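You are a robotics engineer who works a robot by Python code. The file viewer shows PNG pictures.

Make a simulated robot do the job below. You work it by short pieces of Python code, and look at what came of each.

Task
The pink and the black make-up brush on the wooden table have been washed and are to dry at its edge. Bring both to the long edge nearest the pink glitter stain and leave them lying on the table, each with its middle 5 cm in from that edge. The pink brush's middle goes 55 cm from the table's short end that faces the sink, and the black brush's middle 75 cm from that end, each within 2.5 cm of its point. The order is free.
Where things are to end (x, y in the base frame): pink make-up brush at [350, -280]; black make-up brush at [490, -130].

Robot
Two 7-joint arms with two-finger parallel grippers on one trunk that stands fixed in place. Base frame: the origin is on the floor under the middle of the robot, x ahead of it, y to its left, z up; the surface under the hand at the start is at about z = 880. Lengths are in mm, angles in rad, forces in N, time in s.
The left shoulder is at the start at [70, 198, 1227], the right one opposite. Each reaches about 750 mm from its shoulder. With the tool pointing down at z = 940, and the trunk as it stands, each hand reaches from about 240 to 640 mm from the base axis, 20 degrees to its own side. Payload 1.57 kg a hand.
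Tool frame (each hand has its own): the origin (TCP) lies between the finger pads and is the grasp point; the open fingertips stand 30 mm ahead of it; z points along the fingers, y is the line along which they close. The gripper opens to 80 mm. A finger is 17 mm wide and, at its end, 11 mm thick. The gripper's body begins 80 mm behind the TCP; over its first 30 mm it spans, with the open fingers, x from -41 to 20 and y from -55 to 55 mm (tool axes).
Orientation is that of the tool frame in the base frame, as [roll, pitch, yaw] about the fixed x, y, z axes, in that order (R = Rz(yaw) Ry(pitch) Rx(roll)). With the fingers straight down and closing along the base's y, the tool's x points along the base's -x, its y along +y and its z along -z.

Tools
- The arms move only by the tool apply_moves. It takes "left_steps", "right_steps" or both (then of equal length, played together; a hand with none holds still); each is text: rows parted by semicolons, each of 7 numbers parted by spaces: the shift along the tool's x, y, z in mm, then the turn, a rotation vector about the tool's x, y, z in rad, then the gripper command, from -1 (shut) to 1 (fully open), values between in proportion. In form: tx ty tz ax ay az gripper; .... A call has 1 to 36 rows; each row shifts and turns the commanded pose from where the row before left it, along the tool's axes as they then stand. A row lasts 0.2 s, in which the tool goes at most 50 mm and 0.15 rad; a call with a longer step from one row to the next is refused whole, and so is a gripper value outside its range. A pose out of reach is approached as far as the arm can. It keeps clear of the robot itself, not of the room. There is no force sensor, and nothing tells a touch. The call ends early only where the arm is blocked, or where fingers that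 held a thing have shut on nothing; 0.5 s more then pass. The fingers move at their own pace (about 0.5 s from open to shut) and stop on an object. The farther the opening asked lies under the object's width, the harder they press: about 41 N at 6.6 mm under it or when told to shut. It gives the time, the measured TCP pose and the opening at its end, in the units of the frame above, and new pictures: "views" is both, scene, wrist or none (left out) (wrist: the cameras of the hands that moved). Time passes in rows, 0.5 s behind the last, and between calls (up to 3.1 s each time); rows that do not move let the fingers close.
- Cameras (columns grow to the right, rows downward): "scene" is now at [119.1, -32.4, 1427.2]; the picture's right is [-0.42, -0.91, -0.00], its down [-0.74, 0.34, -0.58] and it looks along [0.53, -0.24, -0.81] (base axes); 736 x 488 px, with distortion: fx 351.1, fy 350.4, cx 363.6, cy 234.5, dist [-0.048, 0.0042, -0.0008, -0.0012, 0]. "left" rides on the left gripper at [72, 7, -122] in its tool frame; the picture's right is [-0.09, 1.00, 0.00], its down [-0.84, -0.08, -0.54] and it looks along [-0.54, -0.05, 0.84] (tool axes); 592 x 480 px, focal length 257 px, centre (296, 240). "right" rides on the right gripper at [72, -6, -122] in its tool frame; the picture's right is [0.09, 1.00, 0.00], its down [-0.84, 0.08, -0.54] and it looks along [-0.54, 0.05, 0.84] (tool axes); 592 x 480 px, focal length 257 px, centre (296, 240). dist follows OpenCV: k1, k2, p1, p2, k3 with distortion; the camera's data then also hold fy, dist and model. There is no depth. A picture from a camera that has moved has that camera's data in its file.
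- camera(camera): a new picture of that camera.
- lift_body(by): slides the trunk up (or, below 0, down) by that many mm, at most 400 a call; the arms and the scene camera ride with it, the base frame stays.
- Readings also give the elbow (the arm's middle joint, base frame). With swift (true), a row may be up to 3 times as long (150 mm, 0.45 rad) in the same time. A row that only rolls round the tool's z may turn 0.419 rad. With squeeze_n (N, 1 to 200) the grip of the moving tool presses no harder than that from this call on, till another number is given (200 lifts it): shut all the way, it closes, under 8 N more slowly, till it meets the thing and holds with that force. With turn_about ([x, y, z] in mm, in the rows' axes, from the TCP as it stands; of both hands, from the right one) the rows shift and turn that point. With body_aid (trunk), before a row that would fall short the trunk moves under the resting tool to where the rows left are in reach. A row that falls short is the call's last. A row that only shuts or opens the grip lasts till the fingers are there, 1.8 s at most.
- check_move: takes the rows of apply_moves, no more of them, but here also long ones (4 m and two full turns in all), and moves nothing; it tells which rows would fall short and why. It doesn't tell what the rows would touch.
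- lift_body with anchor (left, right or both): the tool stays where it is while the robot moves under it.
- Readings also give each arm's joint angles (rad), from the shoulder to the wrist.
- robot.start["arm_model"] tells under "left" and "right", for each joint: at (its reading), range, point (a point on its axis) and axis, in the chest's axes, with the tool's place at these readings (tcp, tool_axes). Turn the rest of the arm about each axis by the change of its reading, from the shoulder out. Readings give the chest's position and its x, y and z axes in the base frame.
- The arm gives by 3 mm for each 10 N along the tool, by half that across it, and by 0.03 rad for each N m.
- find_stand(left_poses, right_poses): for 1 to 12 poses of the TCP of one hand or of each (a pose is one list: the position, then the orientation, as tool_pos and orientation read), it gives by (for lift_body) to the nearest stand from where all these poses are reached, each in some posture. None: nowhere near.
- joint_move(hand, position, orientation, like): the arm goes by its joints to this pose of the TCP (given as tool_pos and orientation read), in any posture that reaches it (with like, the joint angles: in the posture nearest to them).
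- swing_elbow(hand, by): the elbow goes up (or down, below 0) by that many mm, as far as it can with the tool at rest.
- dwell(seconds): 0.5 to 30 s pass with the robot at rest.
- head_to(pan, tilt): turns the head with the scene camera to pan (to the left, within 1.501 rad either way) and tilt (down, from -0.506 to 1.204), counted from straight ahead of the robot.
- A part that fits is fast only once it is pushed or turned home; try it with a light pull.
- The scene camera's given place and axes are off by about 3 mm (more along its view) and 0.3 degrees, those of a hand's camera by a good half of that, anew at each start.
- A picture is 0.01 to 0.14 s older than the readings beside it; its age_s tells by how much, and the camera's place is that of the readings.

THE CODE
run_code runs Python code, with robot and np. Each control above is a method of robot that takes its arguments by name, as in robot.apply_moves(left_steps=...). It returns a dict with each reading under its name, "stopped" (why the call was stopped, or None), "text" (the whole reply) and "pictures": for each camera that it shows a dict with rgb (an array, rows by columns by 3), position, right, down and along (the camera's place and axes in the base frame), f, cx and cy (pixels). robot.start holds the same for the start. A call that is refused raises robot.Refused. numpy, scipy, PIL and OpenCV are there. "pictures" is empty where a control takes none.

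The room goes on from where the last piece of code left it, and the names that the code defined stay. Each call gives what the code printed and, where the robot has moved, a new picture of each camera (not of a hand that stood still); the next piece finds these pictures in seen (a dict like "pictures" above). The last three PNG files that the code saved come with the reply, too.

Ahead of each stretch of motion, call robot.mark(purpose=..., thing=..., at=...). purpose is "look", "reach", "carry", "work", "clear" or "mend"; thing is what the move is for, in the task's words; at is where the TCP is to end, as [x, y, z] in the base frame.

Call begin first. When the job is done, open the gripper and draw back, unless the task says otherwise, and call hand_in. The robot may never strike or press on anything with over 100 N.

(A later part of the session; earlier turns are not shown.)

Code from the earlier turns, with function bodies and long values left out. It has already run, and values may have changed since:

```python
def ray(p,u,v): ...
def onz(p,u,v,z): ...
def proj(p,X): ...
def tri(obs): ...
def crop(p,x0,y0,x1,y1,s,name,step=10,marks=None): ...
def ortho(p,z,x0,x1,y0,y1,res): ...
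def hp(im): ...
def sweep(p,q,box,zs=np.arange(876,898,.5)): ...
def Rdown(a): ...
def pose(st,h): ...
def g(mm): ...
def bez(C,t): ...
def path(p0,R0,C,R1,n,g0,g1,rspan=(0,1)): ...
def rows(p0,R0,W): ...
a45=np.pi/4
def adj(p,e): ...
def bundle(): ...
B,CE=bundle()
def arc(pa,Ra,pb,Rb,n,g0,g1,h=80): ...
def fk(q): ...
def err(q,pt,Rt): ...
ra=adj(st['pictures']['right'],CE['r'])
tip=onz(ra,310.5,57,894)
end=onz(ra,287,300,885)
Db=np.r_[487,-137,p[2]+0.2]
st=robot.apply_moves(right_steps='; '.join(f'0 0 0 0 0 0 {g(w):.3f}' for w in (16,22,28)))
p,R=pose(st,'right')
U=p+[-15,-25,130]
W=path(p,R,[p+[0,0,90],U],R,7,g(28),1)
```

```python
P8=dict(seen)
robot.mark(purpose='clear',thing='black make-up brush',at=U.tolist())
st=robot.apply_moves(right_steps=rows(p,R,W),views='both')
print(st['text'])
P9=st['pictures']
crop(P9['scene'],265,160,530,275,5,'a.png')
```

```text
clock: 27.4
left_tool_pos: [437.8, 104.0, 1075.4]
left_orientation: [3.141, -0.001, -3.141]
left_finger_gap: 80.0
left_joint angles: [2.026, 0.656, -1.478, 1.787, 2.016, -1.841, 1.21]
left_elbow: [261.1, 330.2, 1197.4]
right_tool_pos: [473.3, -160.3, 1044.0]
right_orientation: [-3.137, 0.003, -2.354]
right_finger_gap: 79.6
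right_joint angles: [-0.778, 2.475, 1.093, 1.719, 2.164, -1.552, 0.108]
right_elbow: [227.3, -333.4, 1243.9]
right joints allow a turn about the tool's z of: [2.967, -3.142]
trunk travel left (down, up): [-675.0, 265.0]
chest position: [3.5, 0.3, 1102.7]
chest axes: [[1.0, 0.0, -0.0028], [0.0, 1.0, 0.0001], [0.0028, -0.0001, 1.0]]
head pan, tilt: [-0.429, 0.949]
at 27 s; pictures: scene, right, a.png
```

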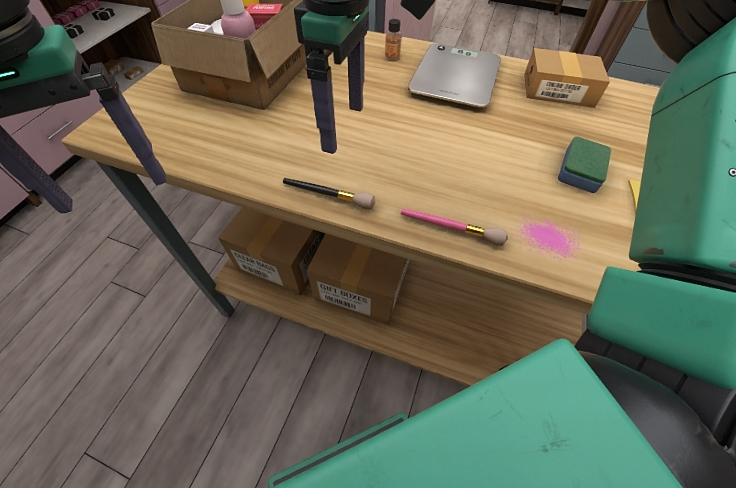

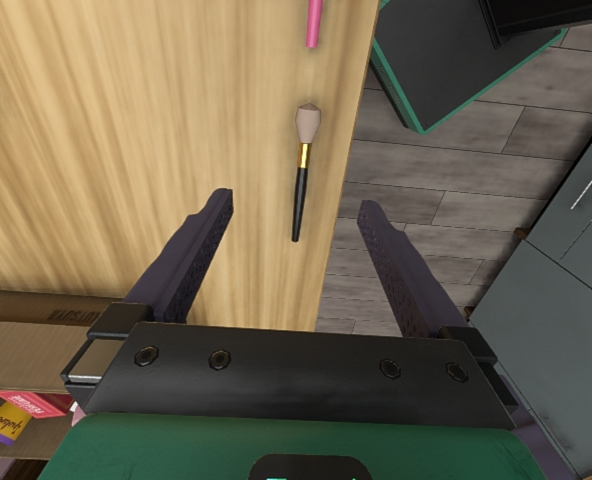

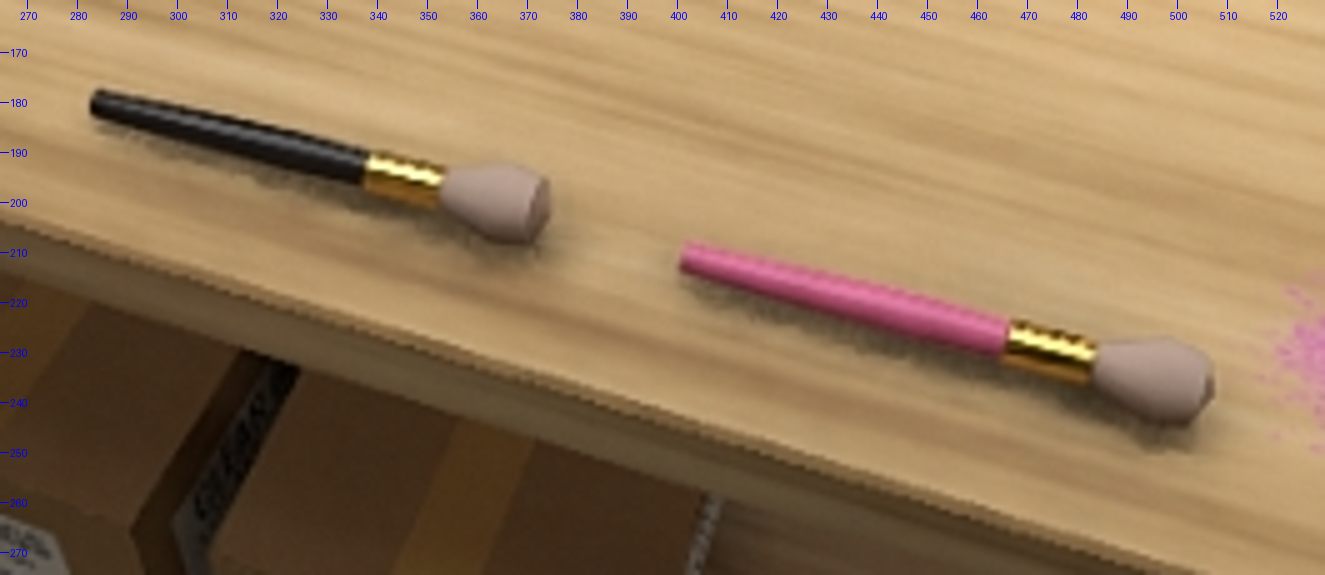

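```python
sa=adj(P9['scene'],CE['s']);ra=adj(P9['right'],CE['r'])
e=np.mean([onz(ra,u,v,881)@[1,-1,0] for u,v in [(380,0),(315,330)]]);print('edge',e)
for n,c,a,b,t in [('pink',sa,(401,211),(507.3,238),(350,-280)),('black',sa,(283,180),(374.5,202),(490,-130)),('black',ra,(295,240),(309.3,102.5),(490,-130))]:
    m=(onz(c,*a,885.5)+onz(c,*b,894))/2
    print(n,m,'off',np.linalg.norm(m[:2]-t).round(1),'from edge',round((m[0]-m[1]-e)/2**.5,1),'from end',round((m[0]+m[1]+702)/2**.5,1))
```

```text
edge 549.8429637310456
pink [ 351.5 -278.   889.8] off 2.5 from edge 56.4 from end 548.3
black [ 492.3 -131.6  889.8] off 2.8 from edge 52.4 from end 751.4
black [ 489.3 -132.2  889.8] off 2.3 from edge 50.7 from end 748.9
at 27 s; pictures: none, as the robot has not moved
```

Request:
hand_in()

```text
Handed in.
```

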